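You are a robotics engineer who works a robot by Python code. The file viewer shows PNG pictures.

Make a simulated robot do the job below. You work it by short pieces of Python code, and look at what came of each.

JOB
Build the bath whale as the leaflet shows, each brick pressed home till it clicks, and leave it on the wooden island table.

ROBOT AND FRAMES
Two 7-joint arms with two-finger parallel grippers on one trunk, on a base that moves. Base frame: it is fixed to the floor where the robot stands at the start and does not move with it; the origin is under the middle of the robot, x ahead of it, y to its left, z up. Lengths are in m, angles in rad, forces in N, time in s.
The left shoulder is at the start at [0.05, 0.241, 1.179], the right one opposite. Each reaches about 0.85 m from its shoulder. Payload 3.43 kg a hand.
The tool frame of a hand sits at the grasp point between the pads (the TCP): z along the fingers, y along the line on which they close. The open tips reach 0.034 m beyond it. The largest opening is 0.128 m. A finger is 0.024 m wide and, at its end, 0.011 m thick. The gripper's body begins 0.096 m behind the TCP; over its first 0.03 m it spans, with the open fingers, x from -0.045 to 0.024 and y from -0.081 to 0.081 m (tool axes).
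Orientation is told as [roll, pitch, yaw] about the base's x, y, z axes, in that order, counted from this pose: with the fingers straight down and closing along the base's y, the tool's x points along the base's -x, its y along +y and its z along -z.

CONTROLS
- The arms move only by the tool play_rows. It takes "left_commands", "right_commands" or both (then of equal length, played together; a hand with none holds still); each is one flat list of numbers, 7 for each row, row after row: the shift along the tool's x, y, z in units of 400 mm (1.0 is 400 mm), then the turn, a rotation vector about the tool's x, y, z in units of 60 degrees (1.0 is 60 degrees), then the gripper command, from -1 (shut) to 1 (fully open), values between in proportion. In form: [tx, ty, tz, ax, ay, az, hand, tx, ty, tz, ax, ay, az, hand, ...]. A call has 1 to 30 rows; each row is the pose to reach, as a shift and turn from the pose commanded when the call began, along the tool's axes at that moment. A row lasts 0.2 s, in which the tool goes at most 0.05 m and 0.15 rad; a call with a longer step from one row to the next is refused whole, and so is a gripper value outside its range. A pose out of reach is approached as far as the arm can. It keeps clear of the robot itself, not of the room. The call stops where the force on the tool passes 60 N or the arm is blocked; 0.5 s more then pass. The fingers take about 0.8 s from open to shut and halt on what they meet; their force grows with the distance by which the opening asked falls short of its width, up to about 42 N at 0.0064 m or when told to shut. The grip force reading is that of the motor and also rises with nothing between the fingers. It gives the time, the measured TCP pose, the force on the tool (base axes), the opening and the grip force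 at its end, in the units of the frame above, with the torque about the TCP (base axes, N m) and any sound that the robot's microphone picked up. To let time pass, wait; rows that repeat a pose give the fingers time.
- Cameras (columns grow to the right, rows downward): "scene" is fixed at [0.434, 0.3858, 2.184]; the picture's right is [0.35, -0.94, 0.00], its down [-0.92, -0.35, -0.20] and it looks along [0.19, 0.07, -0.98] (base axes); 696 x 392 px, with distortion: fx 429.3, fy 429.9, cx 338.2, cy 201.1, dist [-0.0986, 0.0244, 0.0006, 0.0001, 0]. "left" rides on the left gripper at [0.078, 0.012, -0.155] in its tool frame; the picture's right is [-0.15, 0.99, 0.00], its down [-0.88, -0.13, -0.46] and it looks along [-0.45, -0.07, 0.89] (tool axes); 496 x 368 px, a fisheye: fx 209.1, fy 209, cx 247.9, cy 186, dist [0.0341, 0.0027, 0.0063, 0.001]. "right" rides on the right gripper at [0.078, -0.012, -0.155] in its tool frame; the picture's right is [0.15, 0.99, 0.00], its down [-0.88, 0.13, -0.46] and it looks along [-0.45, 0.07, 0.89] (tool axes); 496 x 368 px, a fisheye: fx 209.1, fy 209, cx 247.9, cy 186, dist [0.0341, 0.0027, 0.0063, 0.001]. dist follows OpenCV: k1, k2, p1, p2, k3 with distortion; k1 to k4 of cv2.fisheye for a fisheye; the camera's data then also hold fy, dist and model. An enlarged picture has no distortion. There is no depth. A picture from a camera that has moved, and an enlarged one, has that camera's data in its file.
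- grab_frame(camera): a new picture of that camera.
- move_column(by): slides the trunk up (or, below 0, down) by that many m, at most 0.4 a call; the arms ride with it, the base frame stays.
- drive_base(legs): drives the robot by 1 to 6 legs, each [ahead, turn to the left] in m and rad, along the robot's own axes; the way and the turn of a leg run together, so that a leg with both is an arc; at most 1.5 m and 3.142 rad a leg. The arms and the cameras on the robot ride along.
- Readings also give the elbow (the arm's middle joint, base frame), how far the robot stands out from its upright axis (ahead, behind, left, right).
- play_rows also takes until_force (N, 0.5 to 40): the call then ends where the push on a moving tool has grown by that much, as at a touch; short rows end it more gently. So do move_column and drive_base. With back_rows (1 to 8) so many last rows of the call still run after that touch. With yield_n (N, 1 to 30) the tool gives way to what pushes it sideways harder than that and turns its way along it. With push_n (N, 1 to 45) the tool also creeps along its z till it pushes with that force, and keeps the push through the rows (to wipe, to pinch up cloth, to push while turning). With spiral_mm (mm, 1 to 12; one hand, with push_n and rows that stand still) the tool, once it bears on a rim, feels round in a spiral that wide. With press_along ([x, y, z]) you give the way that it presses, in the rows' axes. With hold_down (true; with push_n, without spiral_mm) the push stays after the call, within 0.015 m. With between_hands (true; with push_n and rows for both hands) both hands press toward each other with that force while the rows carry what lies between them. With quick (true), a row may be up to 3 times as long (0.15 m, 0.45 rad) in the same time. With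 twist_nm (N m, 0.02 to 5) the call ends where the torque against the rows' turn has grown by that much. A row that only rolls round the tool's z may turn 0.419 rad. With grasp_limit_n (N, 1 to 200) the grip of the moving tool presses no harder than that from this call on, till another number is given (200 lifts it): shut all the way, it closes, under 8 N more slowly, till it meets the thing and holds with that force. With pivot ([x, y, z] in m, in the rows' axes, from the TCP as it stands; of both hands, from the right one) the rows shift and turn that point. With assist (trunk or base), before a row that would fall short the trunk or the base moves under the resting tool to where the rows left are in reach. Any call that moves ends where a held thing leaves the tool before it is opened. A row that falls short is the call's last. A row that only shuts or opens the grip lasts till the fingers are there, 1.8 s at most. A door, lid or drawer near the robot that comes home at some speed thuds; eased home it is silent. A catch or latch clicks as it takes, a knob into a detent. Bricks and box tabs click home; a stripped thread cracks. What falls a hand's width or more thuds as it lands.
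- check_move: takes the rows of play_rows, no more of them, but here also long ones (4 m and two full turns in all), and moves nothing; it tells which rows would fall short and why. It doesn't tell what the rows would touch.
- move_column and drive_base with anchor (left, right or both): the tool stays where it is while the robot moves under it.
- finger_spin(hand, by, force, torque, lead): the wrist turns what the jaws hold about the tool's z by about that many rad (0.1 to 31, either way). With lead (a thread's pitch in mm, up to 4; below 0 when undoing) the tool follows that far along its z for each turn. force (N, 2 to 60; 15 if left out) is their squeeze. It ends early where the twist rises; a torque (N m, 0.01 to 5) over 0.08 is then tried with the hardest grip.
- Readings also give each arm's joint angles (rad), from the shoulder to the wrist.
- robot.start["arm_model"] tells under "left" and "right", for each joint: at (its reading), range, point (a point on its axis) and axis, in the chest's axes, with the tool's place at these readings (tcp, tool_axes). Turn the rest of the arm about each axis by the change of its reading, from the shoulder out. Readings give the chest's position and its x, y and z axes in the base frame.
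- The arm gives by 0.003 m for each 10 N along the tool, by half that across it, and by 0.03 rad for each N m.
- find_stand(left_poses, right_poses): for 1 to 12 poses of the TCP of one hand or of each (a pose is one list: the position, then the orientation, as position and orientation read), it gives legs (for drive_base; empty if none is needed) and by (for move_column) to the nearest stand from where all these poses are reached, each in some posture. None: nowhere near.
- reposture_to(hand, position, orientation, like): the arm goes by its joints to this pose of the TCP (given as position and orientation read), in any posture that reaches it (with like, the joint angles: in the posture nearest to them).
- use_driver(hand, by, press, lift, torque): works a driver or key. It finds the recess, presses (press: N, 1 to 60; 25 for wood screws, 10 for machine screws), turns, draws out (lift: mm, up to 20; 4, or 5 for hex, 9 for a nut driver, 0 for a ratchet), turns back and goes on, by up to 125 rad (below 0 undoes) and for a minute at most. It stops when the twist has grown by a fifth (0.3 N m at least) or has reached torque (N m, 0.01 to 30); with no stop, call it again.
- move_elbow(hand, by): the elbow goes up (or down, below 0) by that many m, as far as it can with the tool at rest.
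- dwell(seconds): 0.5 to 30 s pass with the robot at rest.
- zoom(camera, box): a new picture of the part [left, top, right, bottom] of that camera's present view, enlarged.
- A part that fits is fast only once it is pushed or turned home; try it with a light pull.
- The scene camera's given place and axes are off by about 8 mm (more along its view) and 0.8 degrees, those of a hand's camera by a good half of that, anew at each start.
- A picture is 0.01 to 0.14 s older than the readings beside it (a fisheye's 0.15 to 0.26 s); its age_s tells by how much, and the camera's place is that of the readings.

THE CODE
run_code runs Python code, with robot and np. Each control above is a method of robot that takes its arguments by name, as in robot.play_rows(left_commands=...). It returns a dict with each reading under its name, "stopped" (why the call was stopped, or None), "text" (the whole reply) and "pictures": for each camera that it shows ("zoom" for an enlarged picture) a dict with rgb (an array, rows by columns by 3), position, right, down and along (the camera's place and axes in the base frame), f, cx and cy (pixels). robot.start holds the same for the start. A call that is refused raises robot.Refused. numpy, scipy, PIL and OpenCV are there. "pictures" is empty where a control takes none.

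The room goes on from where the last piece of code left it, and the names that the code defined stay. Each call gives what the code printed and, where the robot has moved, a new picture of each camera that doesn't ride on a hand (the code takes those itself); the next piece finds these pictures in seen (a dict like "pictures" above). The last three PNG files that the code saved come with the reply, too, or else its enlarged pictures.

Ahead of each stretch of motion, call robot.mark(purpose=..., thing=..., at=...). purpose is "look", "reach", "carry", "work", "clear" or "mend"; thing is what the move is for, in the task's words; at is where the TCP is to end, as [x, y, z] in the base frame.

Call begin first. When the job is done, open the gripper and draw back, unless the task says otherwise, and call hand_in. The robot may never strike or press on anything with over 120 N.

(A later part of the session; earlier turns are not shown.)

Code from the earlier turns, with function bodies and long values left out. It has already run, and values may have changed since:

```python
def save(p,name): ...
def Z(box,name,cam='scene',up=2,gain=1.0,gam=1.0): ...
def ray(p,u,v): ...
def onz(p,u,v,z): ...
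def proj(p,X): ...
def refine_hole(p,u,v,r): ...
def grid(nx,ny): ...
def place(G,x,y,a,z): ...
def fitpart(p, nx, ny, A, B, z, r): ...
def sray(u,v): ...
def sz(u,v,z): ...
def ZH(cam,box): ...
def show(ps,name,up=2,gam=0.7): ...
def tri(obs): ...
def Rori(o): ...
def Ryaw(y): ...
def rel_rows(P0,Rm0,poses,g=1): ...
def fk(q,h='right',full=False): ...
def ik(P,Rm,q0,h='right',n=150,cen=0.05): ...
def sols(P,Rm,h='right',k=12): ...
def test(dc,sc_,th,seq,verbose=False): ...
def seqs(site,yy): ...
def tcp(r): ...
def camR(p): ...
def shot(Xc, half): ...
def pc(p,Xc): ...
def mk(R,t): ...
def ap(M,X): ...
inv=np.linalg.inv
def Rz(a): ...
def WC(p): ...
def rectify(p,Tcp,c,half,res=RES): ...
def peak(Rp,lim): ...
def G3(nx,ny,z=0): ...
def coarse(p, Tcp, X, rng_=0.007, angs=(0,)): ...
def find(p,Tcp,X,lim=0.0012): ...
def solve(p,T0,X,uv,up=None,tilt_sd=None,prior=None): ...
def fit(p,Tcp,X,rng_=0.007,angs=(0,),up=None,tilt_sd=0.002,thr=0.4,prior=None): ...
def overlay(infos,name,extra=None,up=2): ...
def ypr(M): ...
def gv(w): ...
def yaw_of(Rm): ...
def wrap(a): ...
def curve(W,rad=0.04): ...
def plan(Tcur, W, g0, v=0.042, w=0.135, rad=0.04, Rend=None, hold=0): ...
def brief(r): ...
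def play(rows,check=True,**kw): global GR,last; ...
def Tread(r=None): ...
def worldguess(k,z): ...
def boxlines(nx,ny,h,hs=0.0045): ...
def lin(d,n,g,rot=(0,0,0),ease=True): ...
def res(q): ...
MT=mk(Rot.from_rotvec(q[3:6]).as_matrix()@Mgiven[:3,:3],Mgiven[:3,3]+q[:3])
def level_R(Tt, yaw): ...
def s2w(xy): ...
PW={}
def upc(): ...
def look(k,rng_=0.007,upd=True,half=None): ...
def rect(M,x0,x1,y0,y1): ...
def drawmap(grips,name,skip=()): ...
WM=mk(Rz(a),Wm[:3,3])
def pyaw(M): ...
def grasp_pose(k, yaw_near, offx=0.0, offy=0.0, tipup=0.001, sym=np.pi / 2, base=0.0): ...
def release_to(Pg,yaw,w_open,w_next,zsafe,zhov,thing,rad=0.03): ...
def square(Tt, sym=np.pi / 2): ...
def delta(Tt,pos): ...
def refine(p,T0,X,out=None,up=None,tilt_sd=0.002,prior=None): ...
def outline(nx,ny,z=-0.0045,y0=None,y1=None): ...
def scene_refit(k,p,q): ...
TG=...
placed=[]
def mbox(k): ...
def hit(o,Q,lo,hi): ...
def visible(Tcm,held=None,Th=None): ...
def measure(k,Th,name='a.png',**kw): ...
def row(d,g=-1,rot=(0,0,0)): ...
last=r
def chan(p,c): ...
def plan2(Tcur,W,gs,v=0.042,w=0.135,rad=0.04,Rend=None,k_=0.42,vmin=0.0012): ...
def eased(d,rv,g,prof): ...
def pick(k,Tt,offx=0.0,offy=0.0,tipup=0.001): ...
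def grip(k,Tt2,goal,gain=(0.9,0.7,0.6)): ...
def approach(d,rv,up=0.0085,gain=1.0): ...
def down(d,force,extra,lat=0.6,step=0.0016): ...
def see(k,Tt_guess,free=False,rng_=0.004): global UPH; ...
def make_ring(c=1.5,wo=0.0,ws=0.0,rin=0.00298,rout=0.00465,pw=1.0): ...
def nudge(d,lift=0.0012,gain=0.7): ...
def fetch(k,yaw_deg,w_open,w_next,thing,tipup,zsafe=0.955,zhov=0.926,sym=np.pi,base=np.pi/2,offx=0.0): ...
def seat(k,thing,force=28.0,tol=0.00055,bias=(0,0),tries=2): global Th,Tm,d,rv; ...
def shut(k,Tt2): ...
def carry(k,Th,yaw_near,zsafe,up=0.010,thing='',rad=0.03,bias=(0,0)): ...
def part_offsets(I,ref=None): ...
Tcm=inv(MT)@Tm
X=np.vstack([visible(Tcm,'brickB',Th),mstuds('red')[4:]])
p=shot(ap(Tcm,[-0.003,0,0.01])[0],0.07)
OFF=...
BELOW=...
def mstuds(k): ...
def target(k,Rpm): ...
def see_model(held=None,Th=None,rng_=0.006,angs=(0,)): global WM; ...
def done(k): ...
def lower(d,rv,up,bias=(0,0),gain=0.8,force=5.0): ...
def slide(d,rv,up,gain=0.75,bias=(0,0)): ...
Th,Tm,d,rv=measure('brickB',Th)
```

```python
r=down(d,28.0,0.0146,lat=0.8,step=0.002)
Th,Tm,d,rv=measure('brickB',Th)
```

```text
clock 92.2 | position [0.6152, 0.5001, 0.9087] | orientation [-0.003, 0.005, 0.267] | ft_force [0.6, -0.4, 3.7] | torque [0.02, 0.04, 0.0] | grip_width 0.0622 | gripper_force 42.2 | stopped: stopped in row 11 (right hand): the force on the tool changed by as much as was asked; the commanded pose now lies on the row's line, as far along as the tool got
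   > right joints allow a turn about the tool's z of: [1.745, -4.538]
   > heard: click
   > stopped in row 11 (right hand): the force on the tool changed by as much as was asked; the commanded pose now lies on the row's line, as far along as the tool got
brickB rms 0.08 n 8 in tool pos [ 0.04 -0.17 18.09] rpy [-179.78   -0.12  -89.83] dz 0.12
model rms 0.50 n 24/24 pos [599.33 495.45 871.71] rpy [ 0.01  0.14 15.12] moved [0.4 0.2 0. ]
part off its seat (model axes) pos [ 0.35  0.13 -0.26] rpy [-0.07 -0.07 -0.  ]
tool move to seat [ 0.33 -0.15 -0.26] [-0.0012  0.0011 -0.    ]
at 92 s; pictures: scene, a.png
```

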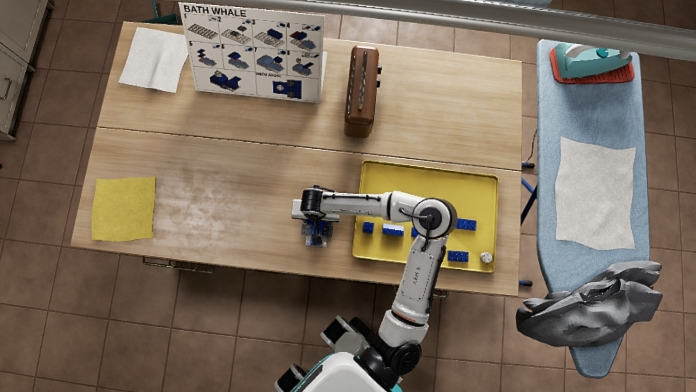

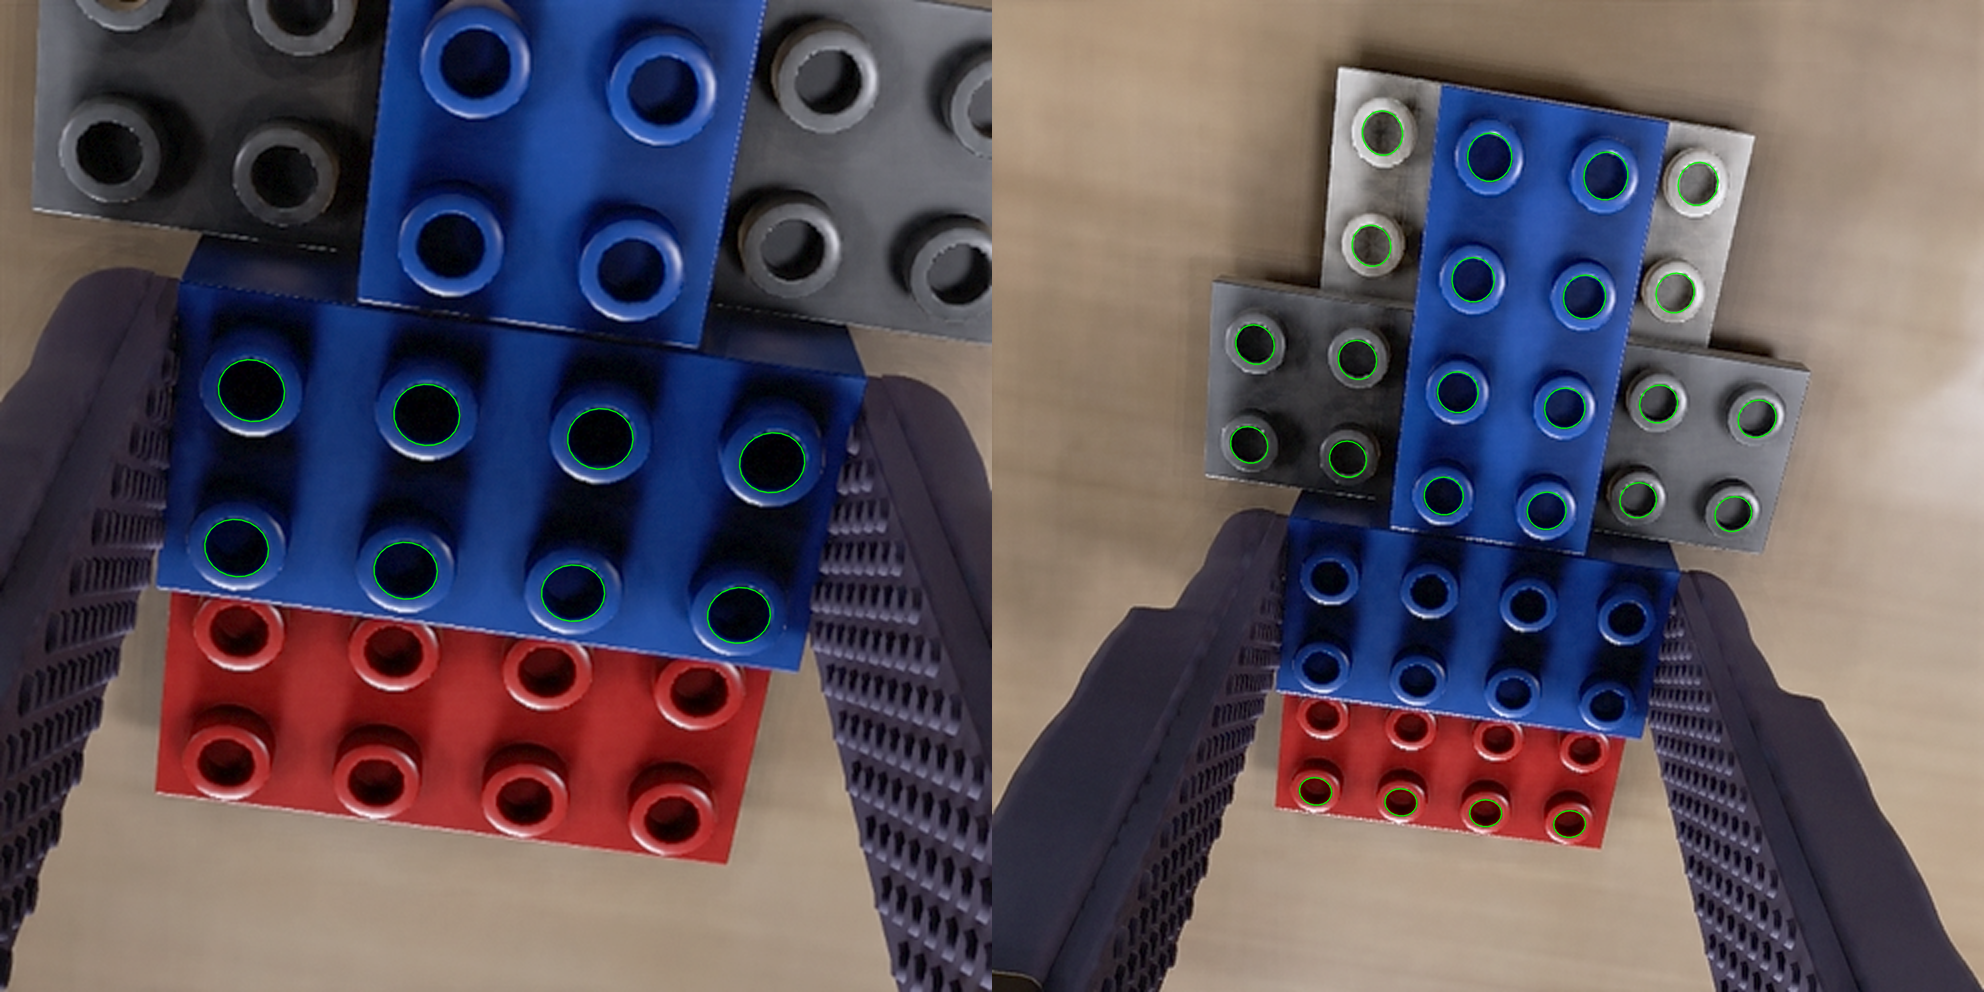

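```python
done('brickB'); OFF['brickB'][0]=0.00022
Tt=fetch('plate1',16,0.075,0.075,'first blue 2x4 plate',0.0015,zsafe=0.96,zhov=0.927)
Tt2,Ia,goal=pick('plate1',Tt,tipup=0.0015)
overlay([Ia],'a.png')
```

```text
offset brickB [0.3496 0.1255 0.    ]
[0.6884 0.1853 0.8981] 16.029466163177666
16 rows
clock 95.8 | position [0.687, 0.1846, 0.9252] | orientation [-0.001, 0.003, 0.276] | ft_force [-0.3, 0.1, -0.2] | torque [-0.01, -0.02, 0.01] | grip_width 0.0754 | gripper_force 0.1 | stopped: None
   > right joints allow a turn about the tool's z of: [2.269, -3.665]
[-0.935, 0.805, 1.283, 2.117, 1.292, -1.95, 0.672] [0.5075, -0.0304, 1.0556]
plate1 rms 0.07 n 8 world pos [686.62 185.59 873.67] rpy [ -0.01  -0.02 -74.05] moved [-1.8  0.3  0.1]
plate1 rms 0.06 n 8 in tool pos [-0.04  1.12 51.49] rpy [-179.84   -0.05  -90.14] dz 0.05
move [ 0.   1.1 26.6] [-0.0008 -0.0028 -0.0024]
clock 97.2 | position [0.6857, 0.1869, 0.8997] | orientation [-0.001, 0.005, 0.276] | ft_force [0.0, 0.4, 0.3] | torque [0.0, 0.0, -0.03] | grip_width 0.0754 | gripper_force 0.0 | stopped: None
   > right joints allow a turn about the tool's z of: [2.269, -3.665]
plate1 rms 0.10 n 8 in tool pos [-0.31 -1.59 25.45] rpy [-179.74   -0.05  -90.09] dz -0.38
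at 97 s; pictures: scene, b.png, a.png
```

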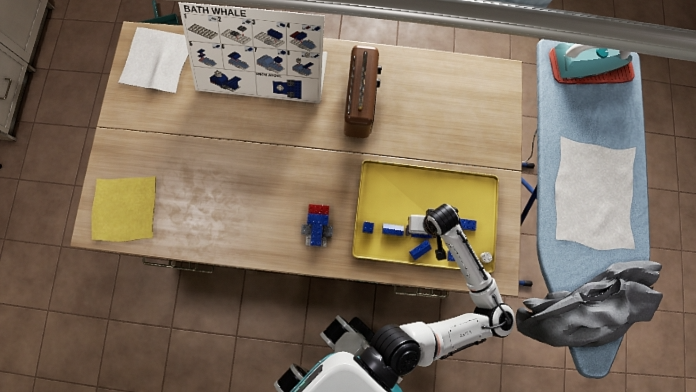

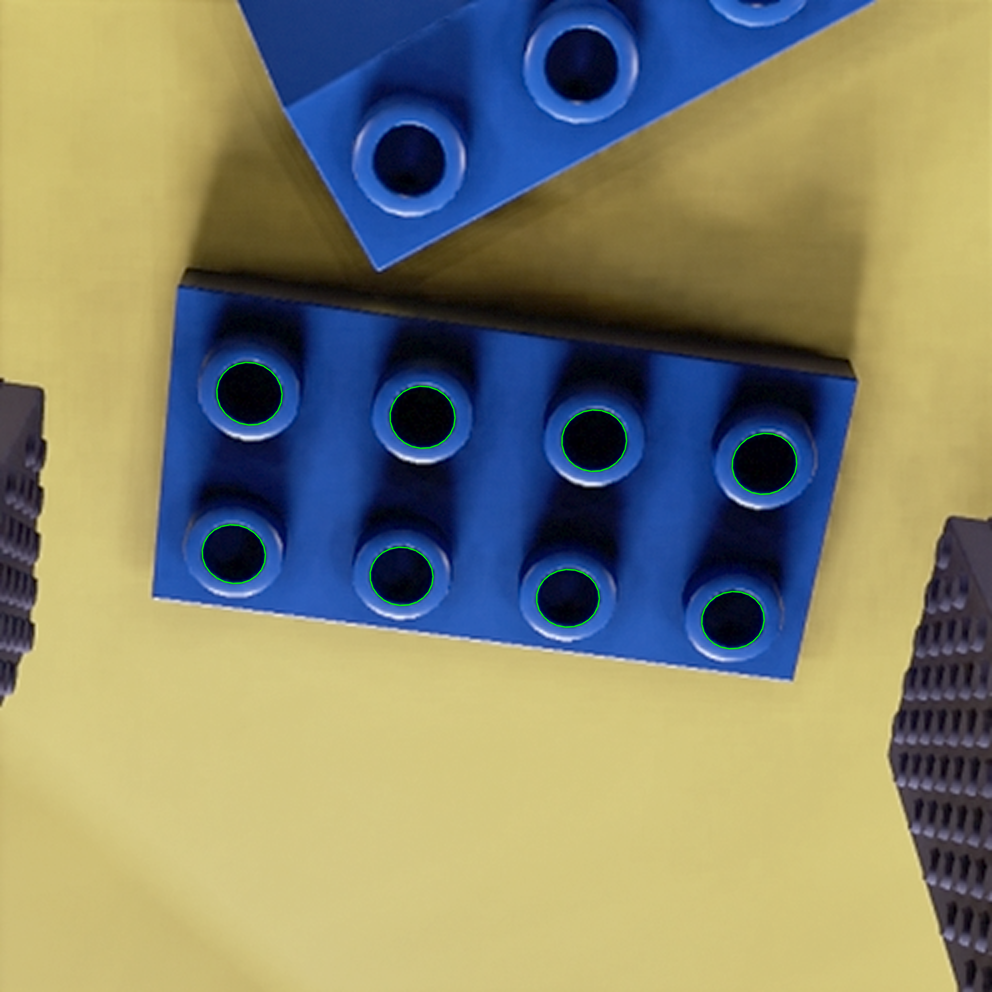

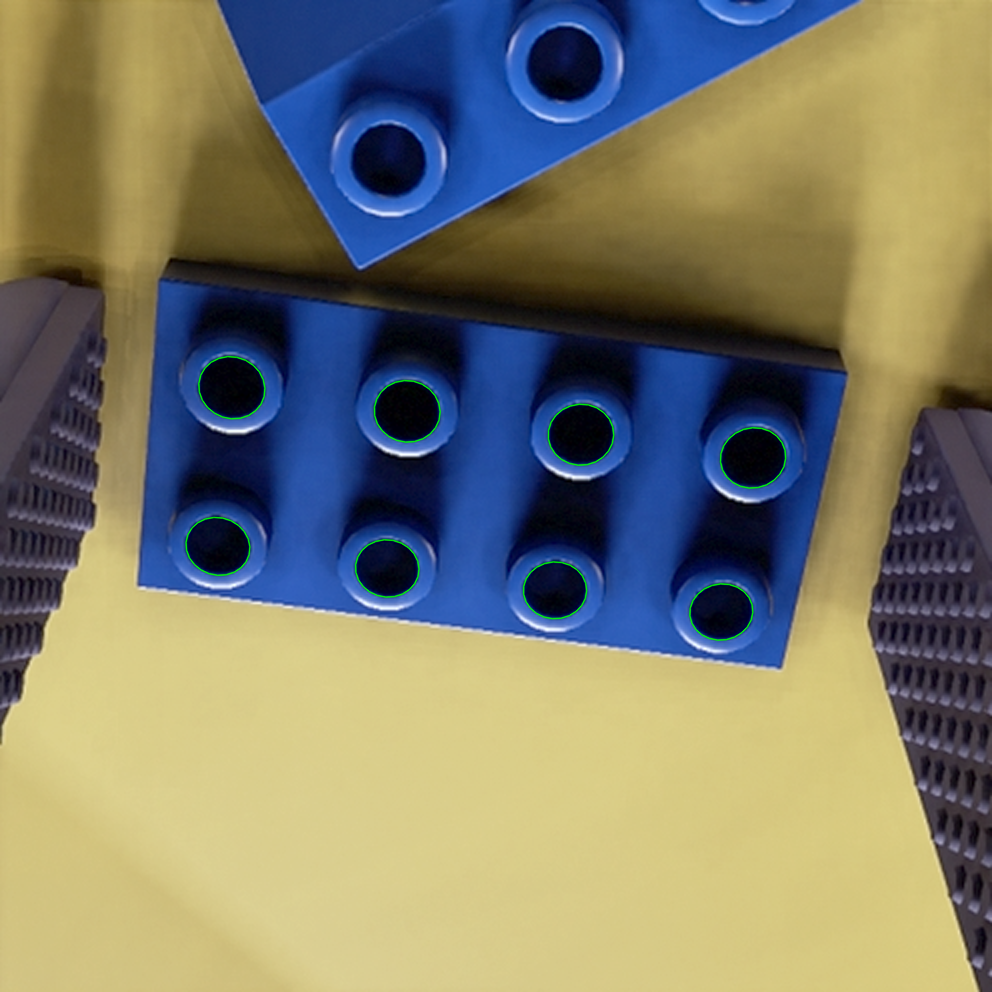

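```python
Th,Ia=grip('plate1',Tt2,goal,gain=(0.0,0.6,0.1))
assert abs(last['right_grip_width']-0.0627)<0.002
r=carry('plate1',Th,np.radians(15),0.962,up=0.019,thing='first blue 2x4 plate',bias=(0.0025,0.0))
Th,Tm,d,rv=measure('plate1',Th,name='b.png')
assert np.abs(d[:2]).max()<0.007
r=lower(d,rv,0.0068,bias=(-0.0005,0))
Th,Tm,d,rv=measure('plate1',Th)
```

```text
trim [-0.  -1.   0.1] [-0.0004 -0.0023 -0.0007]
clock 98.5 | position [0.6857, 0.185, 0.8997] | orientation [0.0, -0.006, 0.278] | ft_force [0.1, 0.7, 0.3] | torque [-0.02, 0.0, -0.02] | grip_width 0.0626 | gripper_force 42.2 | stopped: None
   > right joints allow a turn about the tool's z of: [2.269, -3.665]
plate1 rms 0.11 n 8 in tool pos [-0.71 -0.16 24.57] rpy [179.93   0.04 -90.04] dz -0.36
15 rows [15.9282 15.0809]
clock 102.0 | position [0.6478, 0.5091, 0.9276] | orientation [0.004, 0.004, 0.267] | ft_force [-0.2, -0.2, -0.3] | torque [-0.01, -0.02, -0.01] | grip_width 0.0626 | gripper_force 42.2 | stopped: None
   > right joints allow a turn about the tool's z of: [1.92, -4.363]
plate1 rms 0.11 n 8 in tool pos [-0.74 -0.19 24.67] rpy [179.93   0.05 -90.02] dz 0.05
model rms 0.62 n 28/28 pos [599.6  496.53 870.39] rpy [ 0.    0.11 15.09] moved [ 0.3  1.1 -1.3]
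part off its seat (model axes) pos [ 2.32 -0.54 19.84] rpy [0.18 0.19 0.22]
tool move to seat [ 2.35  0.55 19.85] [ 0.0031 -0.0033  0.0039]
clock 103.5 | position [0.6481, 0.5075, 0.9143] | orientation [0.004, 0.004, 0.267] | ft_force [-0.1, -0.2, 0.1] | torque [0.03, 0.0, -0.01] | grip_width 0.0626 | gripper_force 42.3 | stopped: None
   > right joints allow a turn about the tool's z of: [1.92, -4.363]
plate1 rms 0.11 n 8 in tool pos [-0.73 -0.18 24.66] rpy [179.94   0.09 -89.99] dz 0.08
model rms 0.56 n 28/28 pos [600.25 495.79 869.34] rpy [ 0.01  0.12 15.08] moved [ 0.6 -0.7 -1. ]
part off its seat (model axes) pos [ 1.77 -1.27  7.6 ] rpy [0.13 0.17 0.21]
tool move to seat [1.82 1.31 7.61] [ 0.0023 -0.003   0.0036]
at 104 s; pictures: scene, b.png, a.png
```

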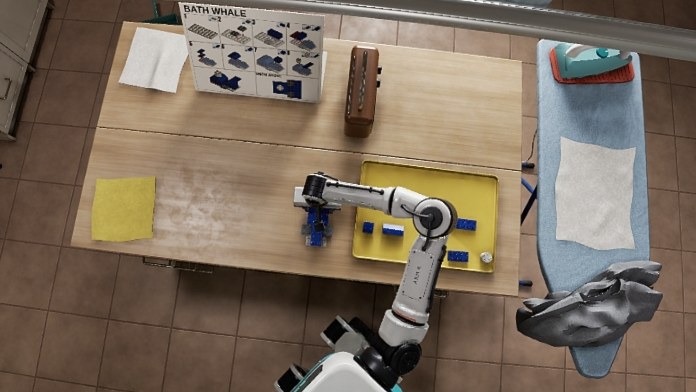

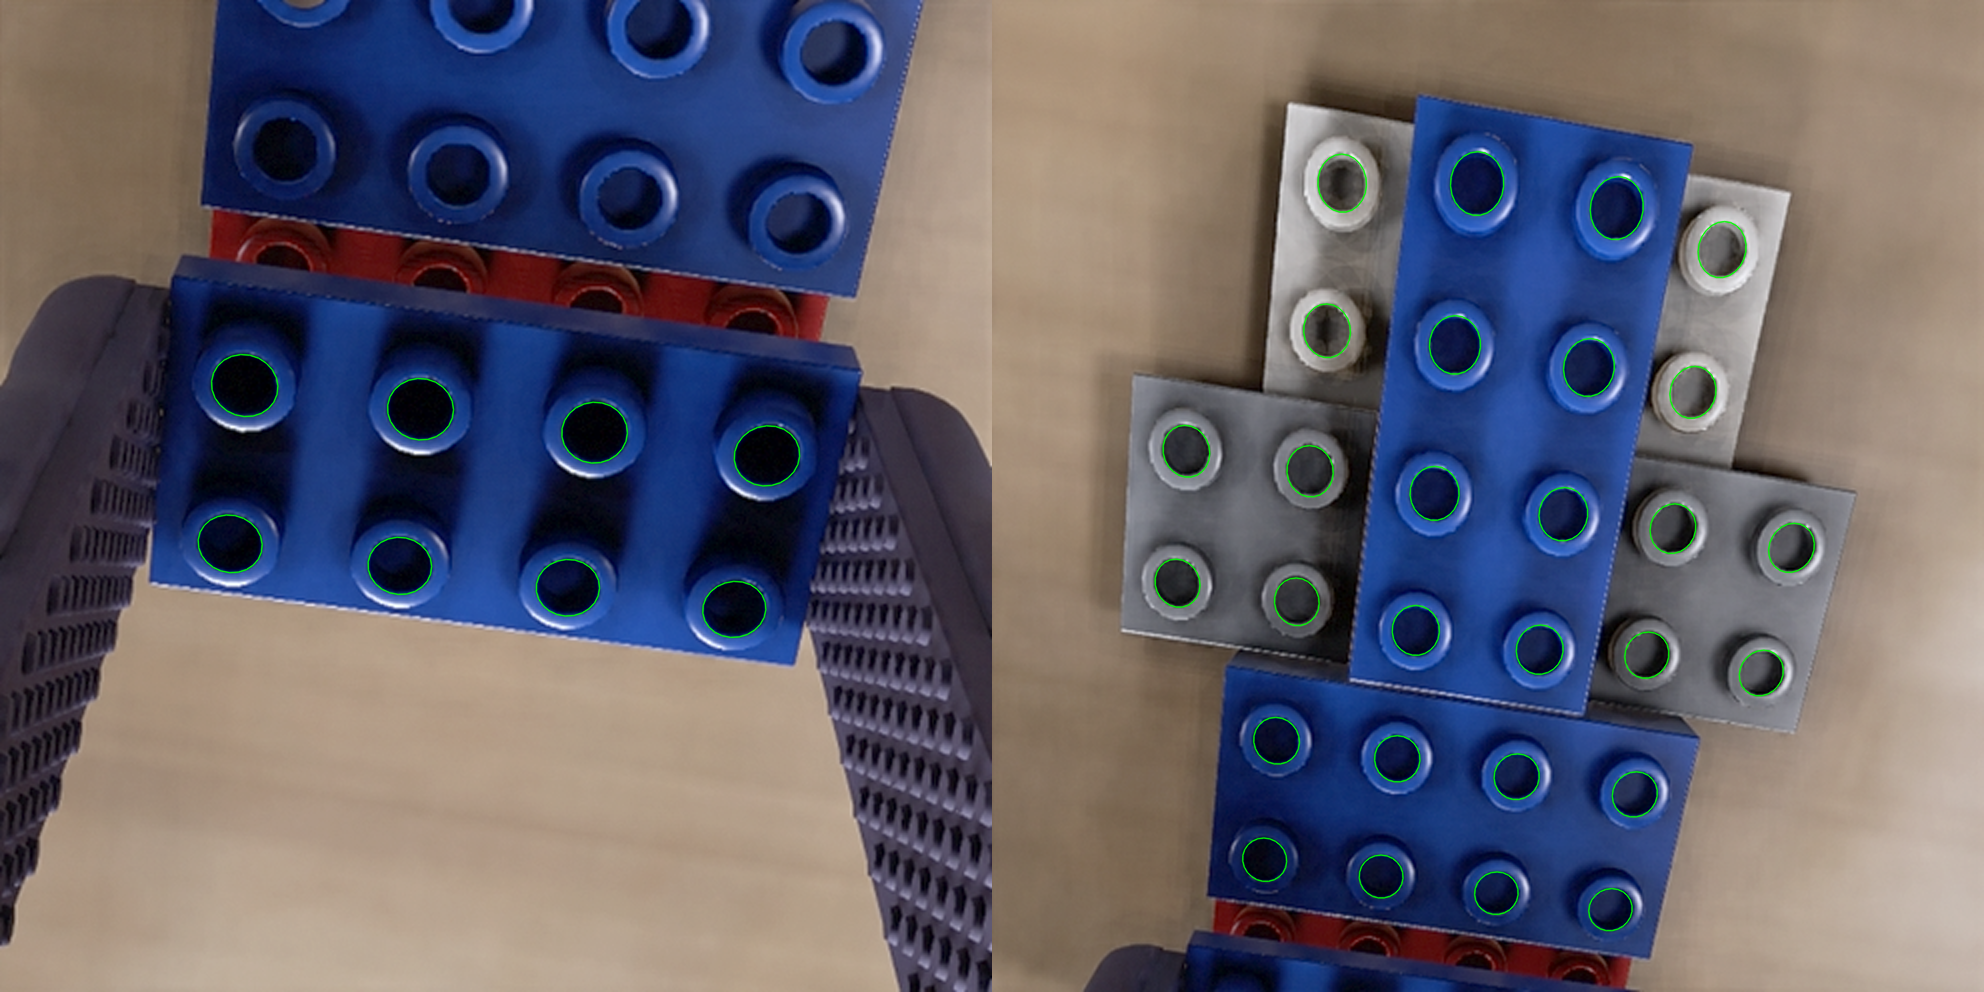

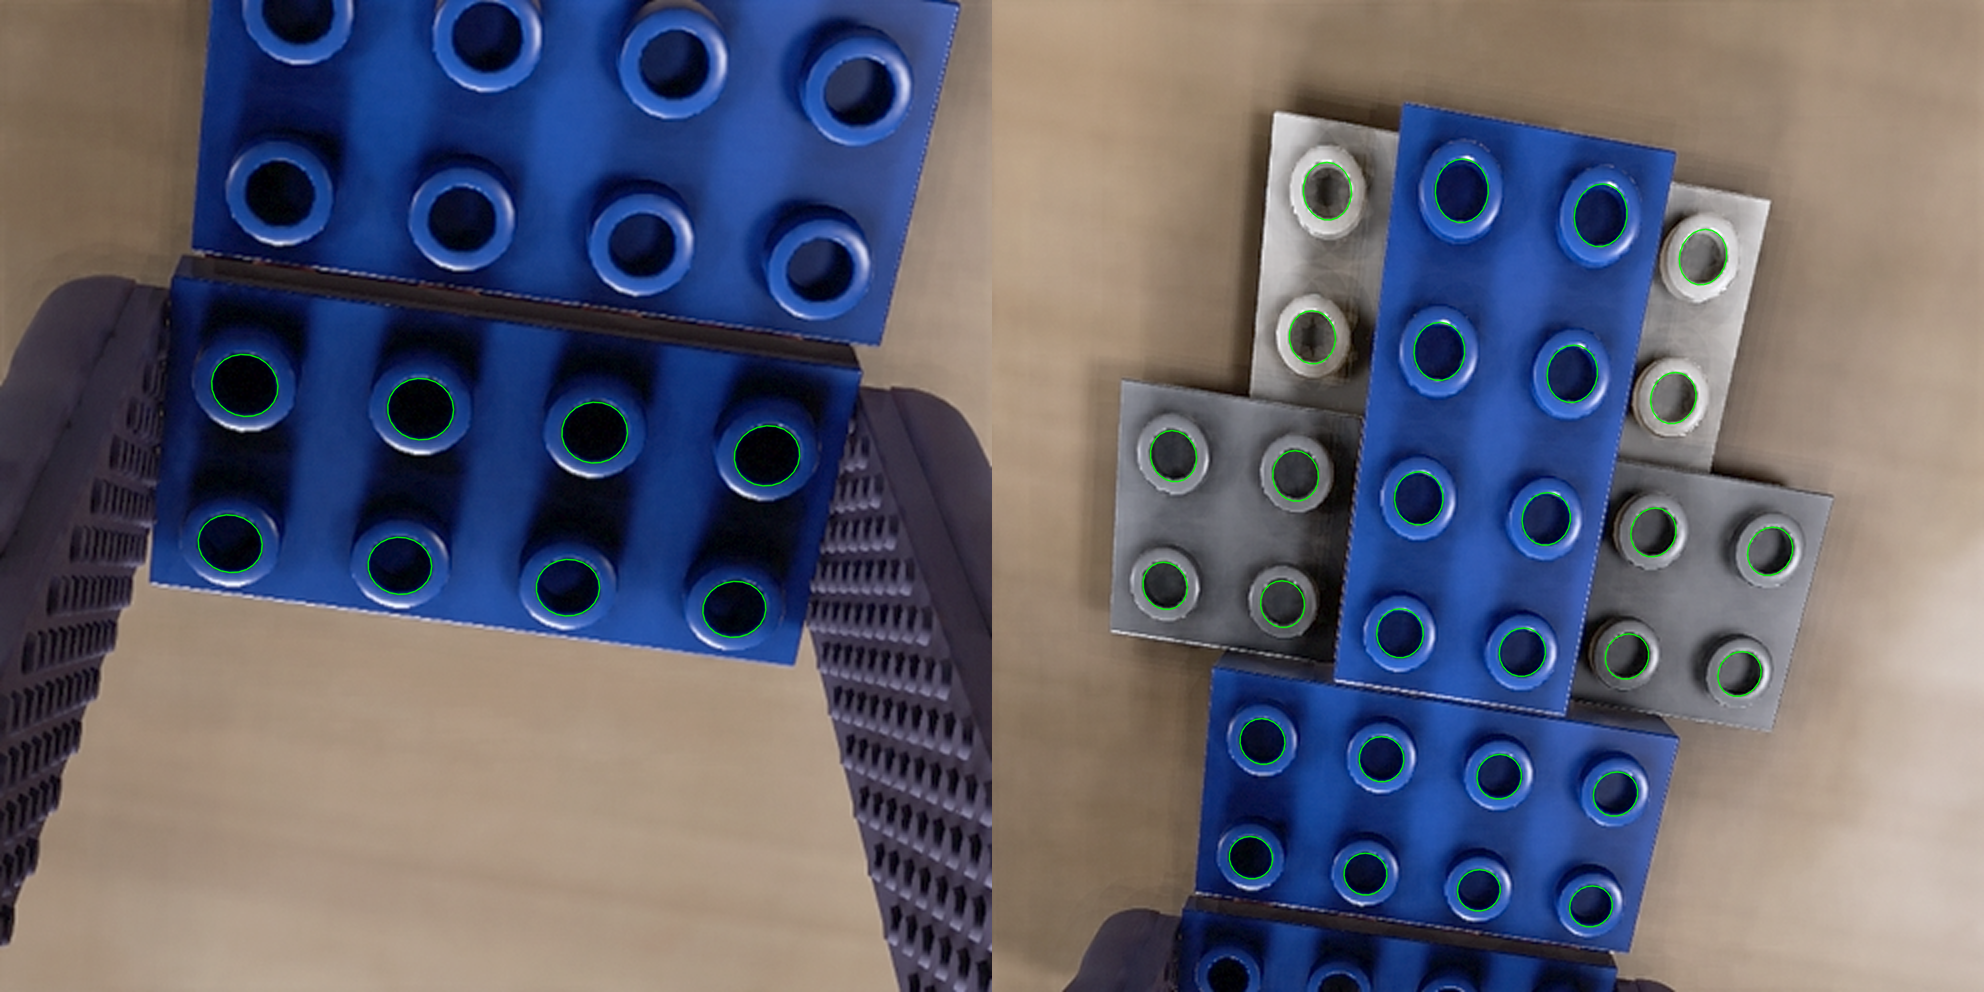

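```python
Tm_,Im=see_model('plate1',Th); part_offsets(Im)
print(seat('plate1','first blue 2x4 plate',tol=0.0006))
```

```text
model rms 0.59 n 28/28 pos [600.24 495.8  869.34] rpy [-0.    0.13 15.09] moved [-0.  0. -0.]
    base 4 [-0.   -0.01] [0.04 0.11]
    brickA 8 [0.14 0.01] [0.03 0.02]
    brickB 8 [-0.03 -0.01] [0.05 0.03]
    grey1 4 [-0.22 -0.04] [0.07 0.02]
    grey2 4 [-0.1   0.08] [0.06 0.03]
clock 104.4 | position [0.6452, 0.5109, 0.9136] | orientation [-0.003, 0.003, 0.258] | ft_force [-0.2, 0.2, 0.2] | torque [0.02, -0.02, 0.02] | grip_width 0.0626 | gripper_force 42.1 | stopped: None
   > right joints allow a turn about the tool's z of: [1.92, -4.363]
plate1 rms 0.11 n 8 in tool pos [-0.73 -0.18 24.67] rpy [179.94   0.09 -89.99] dz 0.04
model rms 0.58 n 28/28 pos [598.59 498.13 870.56] rpy [ 0.02  0.12 15.04] moved [-1.6  2.3  1.2]
part off its seat (model axes) pos [ 0.87 -0.04  5.67] rpy [-0.29  0.11 -0.26]
tool move to seat [ 0.92 -0.07  5.67] [-0.005  -0.002  -0.0046]
clock 105.1 | position [0.6455, 0.5073, 0.9144] | orientation [-0.003, 0.003, 0.258] | ft_force [0.3, 0.4, 0.3] | torque [0.0, -0.05, -0.03] | grip_width 0.0626 | gripper_force 42.6 | stopped: None
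   > right joints allow a turn about the tool's z of: [1.92, -4.363]
plate1 rms 0.11 n 8 in tool pos [-0.73 -0.18 24.68] rpy [179.94   0.09 -89.99] dz 0.04
model rms 0.58 n 28/28 pos [599.7  494.64 871.64] rpy [ 0.02  0.13 14.96] moved [ 1.1 -3.5  1.1]
part off its seat (model axes) pos [0.06 0.12 5.38] rpy [-0.28  0.11 -0.19]
tool move to seat [ 0.1  -0.23  5.39] [-0.0049 -0.0018 -0.0034]
clock 107.4 | position [0.6439, 0.5109, 0.9112] | orientation [0.003, -0.004, 0.264] | ft_force [0.8, 0.0, 4.4] | torque [-0.09, 0.01, 0.04] | grip_width 0.0626 | gripper_force 41.8 | stopped: stopped in row 9 (right hand): the force on the tool changed by as much as was asked; the commanded pose now lies on the row's line, as far along as the tool got
   > right joints allow a turn about the tool's z of: [1.92, -4.363]
   > stopped in row 9 (right hand): the force on the tool changed by as much as was asked; the commanded pose now lies on the row's line, as far along as the tool got
plate1 rms 0.12 n 8 in tool pos [-0.73 -0.18 24.67] rpy [179.93   0.07 -90.  ] dz 0.04
model rms 0.54 n 28/28 pos [597.   497.84 869.52] rpy [ 0.06  0.06 15.48] moved [-2.7  3.2 -2.1]
part off its seat (model axes) pos [ 1.42 -0.06  4.26] rpy [ 0.05 -0.22 -0.36]
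tool move to seat [1.35 0.06 4.25] [ 0.0008  0.0038 -0.0062]
False
at 107 s; pictures: scene, a.png
```

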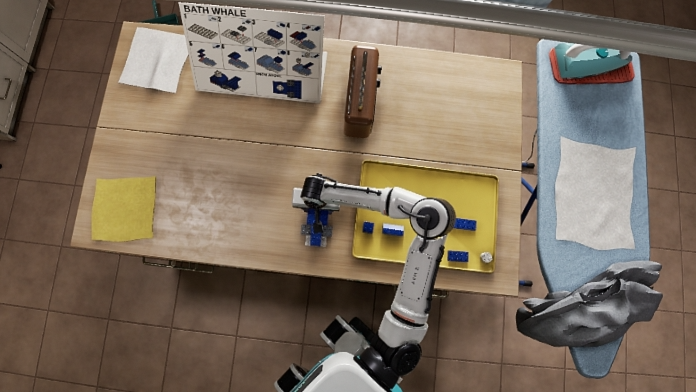

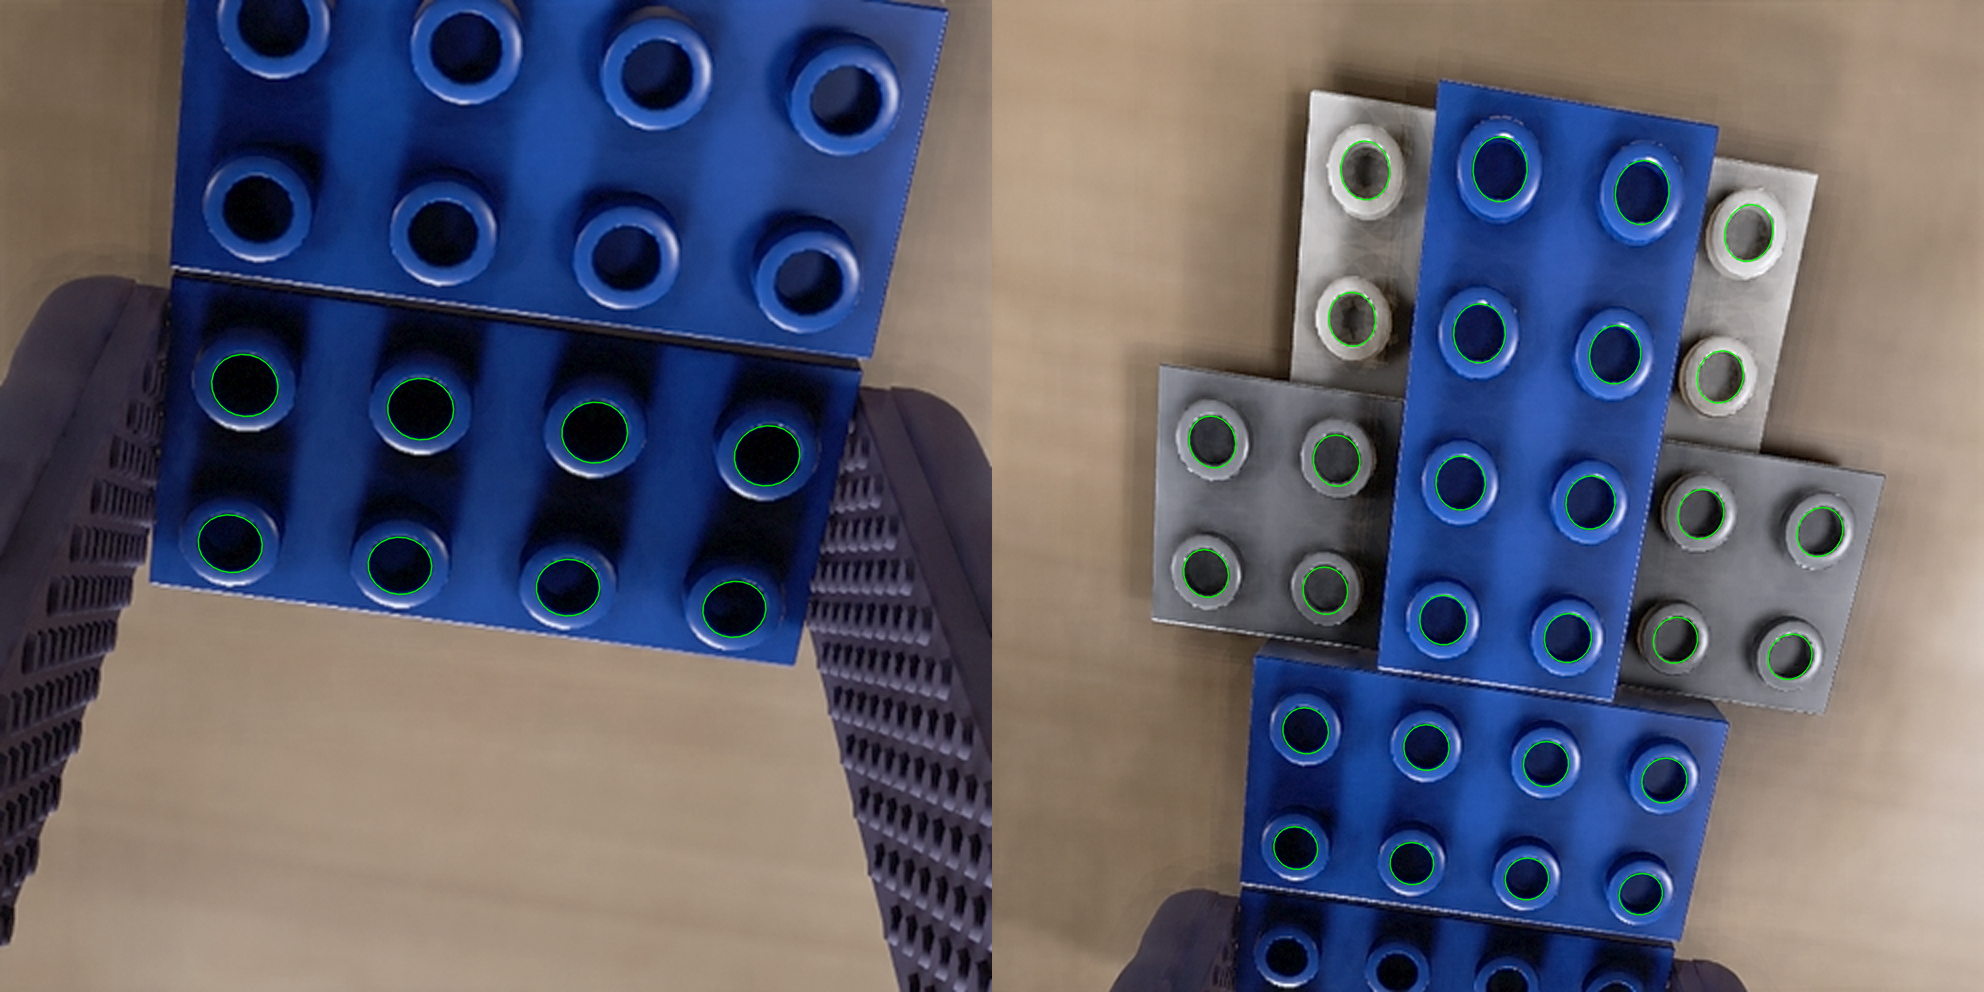

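```python
robot.mark(purpose='mend',thing='first blue 2x4 plate',at=[float(x) for x in ap(Tread(),d)[0]])
l=np.array([d[0]+0.0003,d[1]*0.5,0]); up_=np.array([0,0,-0.0026])
r=play(row(up_)+row(up_+l,-1,[0,0,rv[2]*0.5])*2,check=False)
Th,Tm,d,rv=measure('plate1',Th)
```

```text
clock 108.2 | position [0.6426, 0.5079, 0.9138] | orientation [0.002, -0.002, 0.263] | ft_force [-0.3, 0.2, -0.1] | torque [0.01, 0.0, 0.01] | grip_width 0.0626 | gripper_force 41.8 | stopped: None
   > right joints allow a turn about the tool's z of: [1.92, -4.363]
plate1 rms 0.12 n 8 in tool pos [-0.73 -0.18 24.68] rpy [179.91   0.07 -89.99] dz 0.03
model rms 0.56 n 28/28 pos [596.91 495.93 871.5 ] rpy [ 0.01  0.12 15.04] moved [-0.1 -1.9  2. ]
part off its seat (model axes) pos [-0.09 -0.46  4.93] rpy [ 0.04 -0.14  0.02]
tool move to seat [-0.13  0.47  4.93] [0.0007 0.0025 0.0004]
at 108 s; pictures: scene, a.png
```

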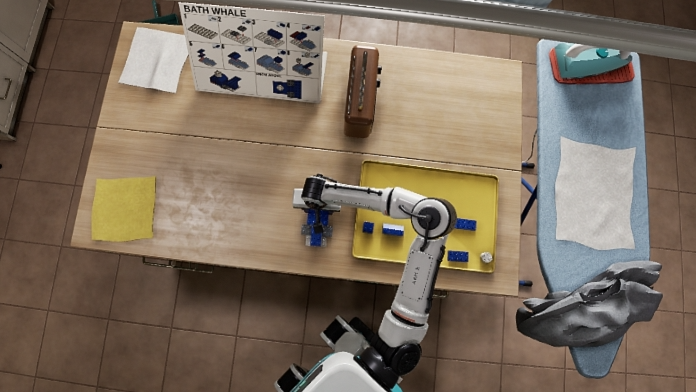

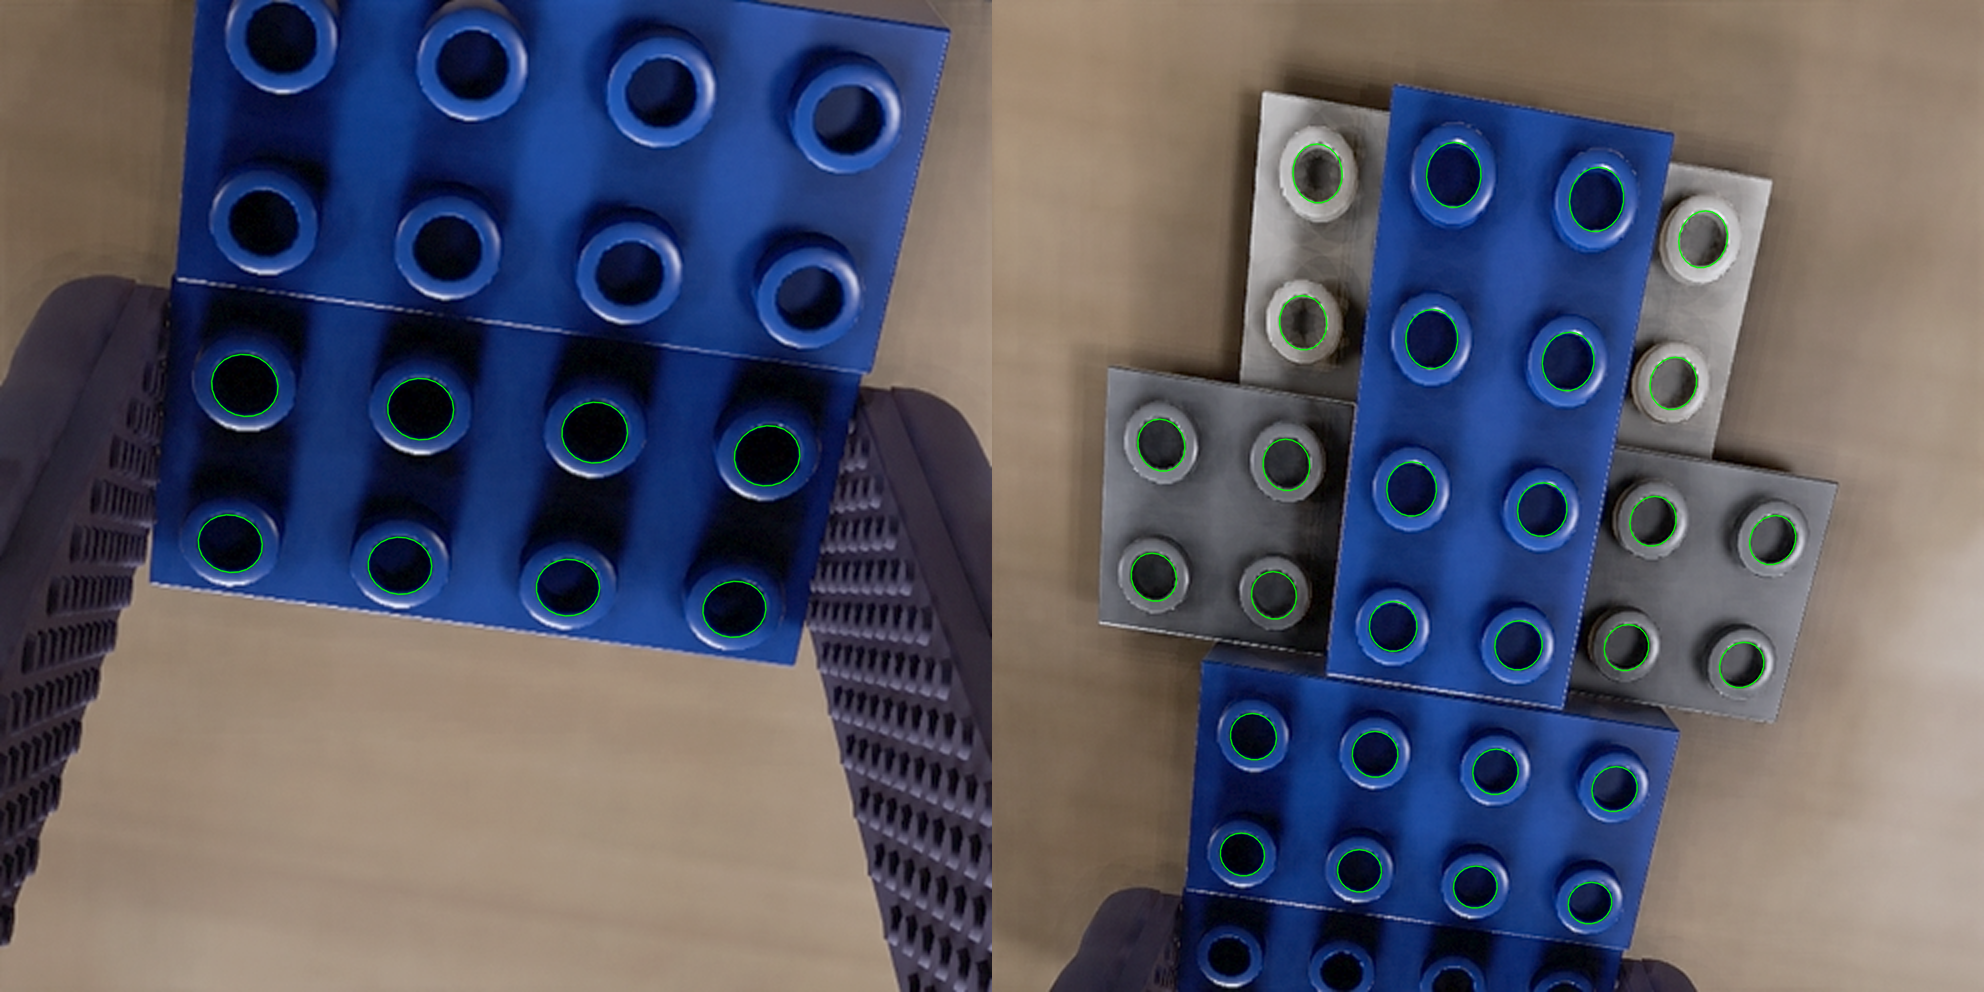

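```python
def press(k,thing,wall=0.0,force=28.0,lat=0.6):
    global Th,Tm,d,rv,r
    robot.mark(purpose='work',thing=thing,at=[float(x) for x in ap(Tread(),d)[0]])
    n=int(np.ceil((d[2]+0.0045+force*0.00036)/0.002)); rows=[]
    for i in range(1,n+1):
        rows+=row([d[0]*lat+wall*min(1,(i+0.5)/2.5),d[1]*lat,i*0.002])
    r=play(rows,check=False,until_force=force)
    Th,Tm,d,rv=measure(k,Th)
    return 'click' in r['text']
print(press('plate1','first blue 2x4 plate',wall=0.0012))
```

```text
clock 110.9 | position [0.6427, 0.509, 0.9077] | orientation [0.002, -0.004, 0.263] | ft_force [0.1, -0.7, 3.7] | torque [0.07, -0.06, 0.02] | grip_width 0.0626 | gripper_force 42.0 | stopped: stopped in row 10 (right hand): the force on the tool changed by as much as was asked; the commanded pose now lies on the row's line, as far along as the tool got
   > right joints allow a turn about the tool's z of: [1.92, -4.363]
   > heard: click
   > stopped in row 10 (right hand): the force on the tool changed by as much as was asked; the commanded pose now lies on the row's line, as far along as the tool got
plate1 rms 0.11 n 8 in tool pos [-0.73 -0.17 24.67] rpy [179.87   0.1  -89.98] dz -0.04
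model rms 0.55 n 28/28 pos [596.79 496.46 870.53] rpy [ 0.01  0.16 14.99] moved [-0.1  0.5 -1. ]
part off its seat (model axes) pos [ 0.31  0.08 -0.16] rpy [ 0.01 -0.26  0.06]
tool move to seat [ 0.2  -0.08 -0.16] [0.0001 0.0045 0.001 ]
True
at 111 s; pictures: scene, a.png
```

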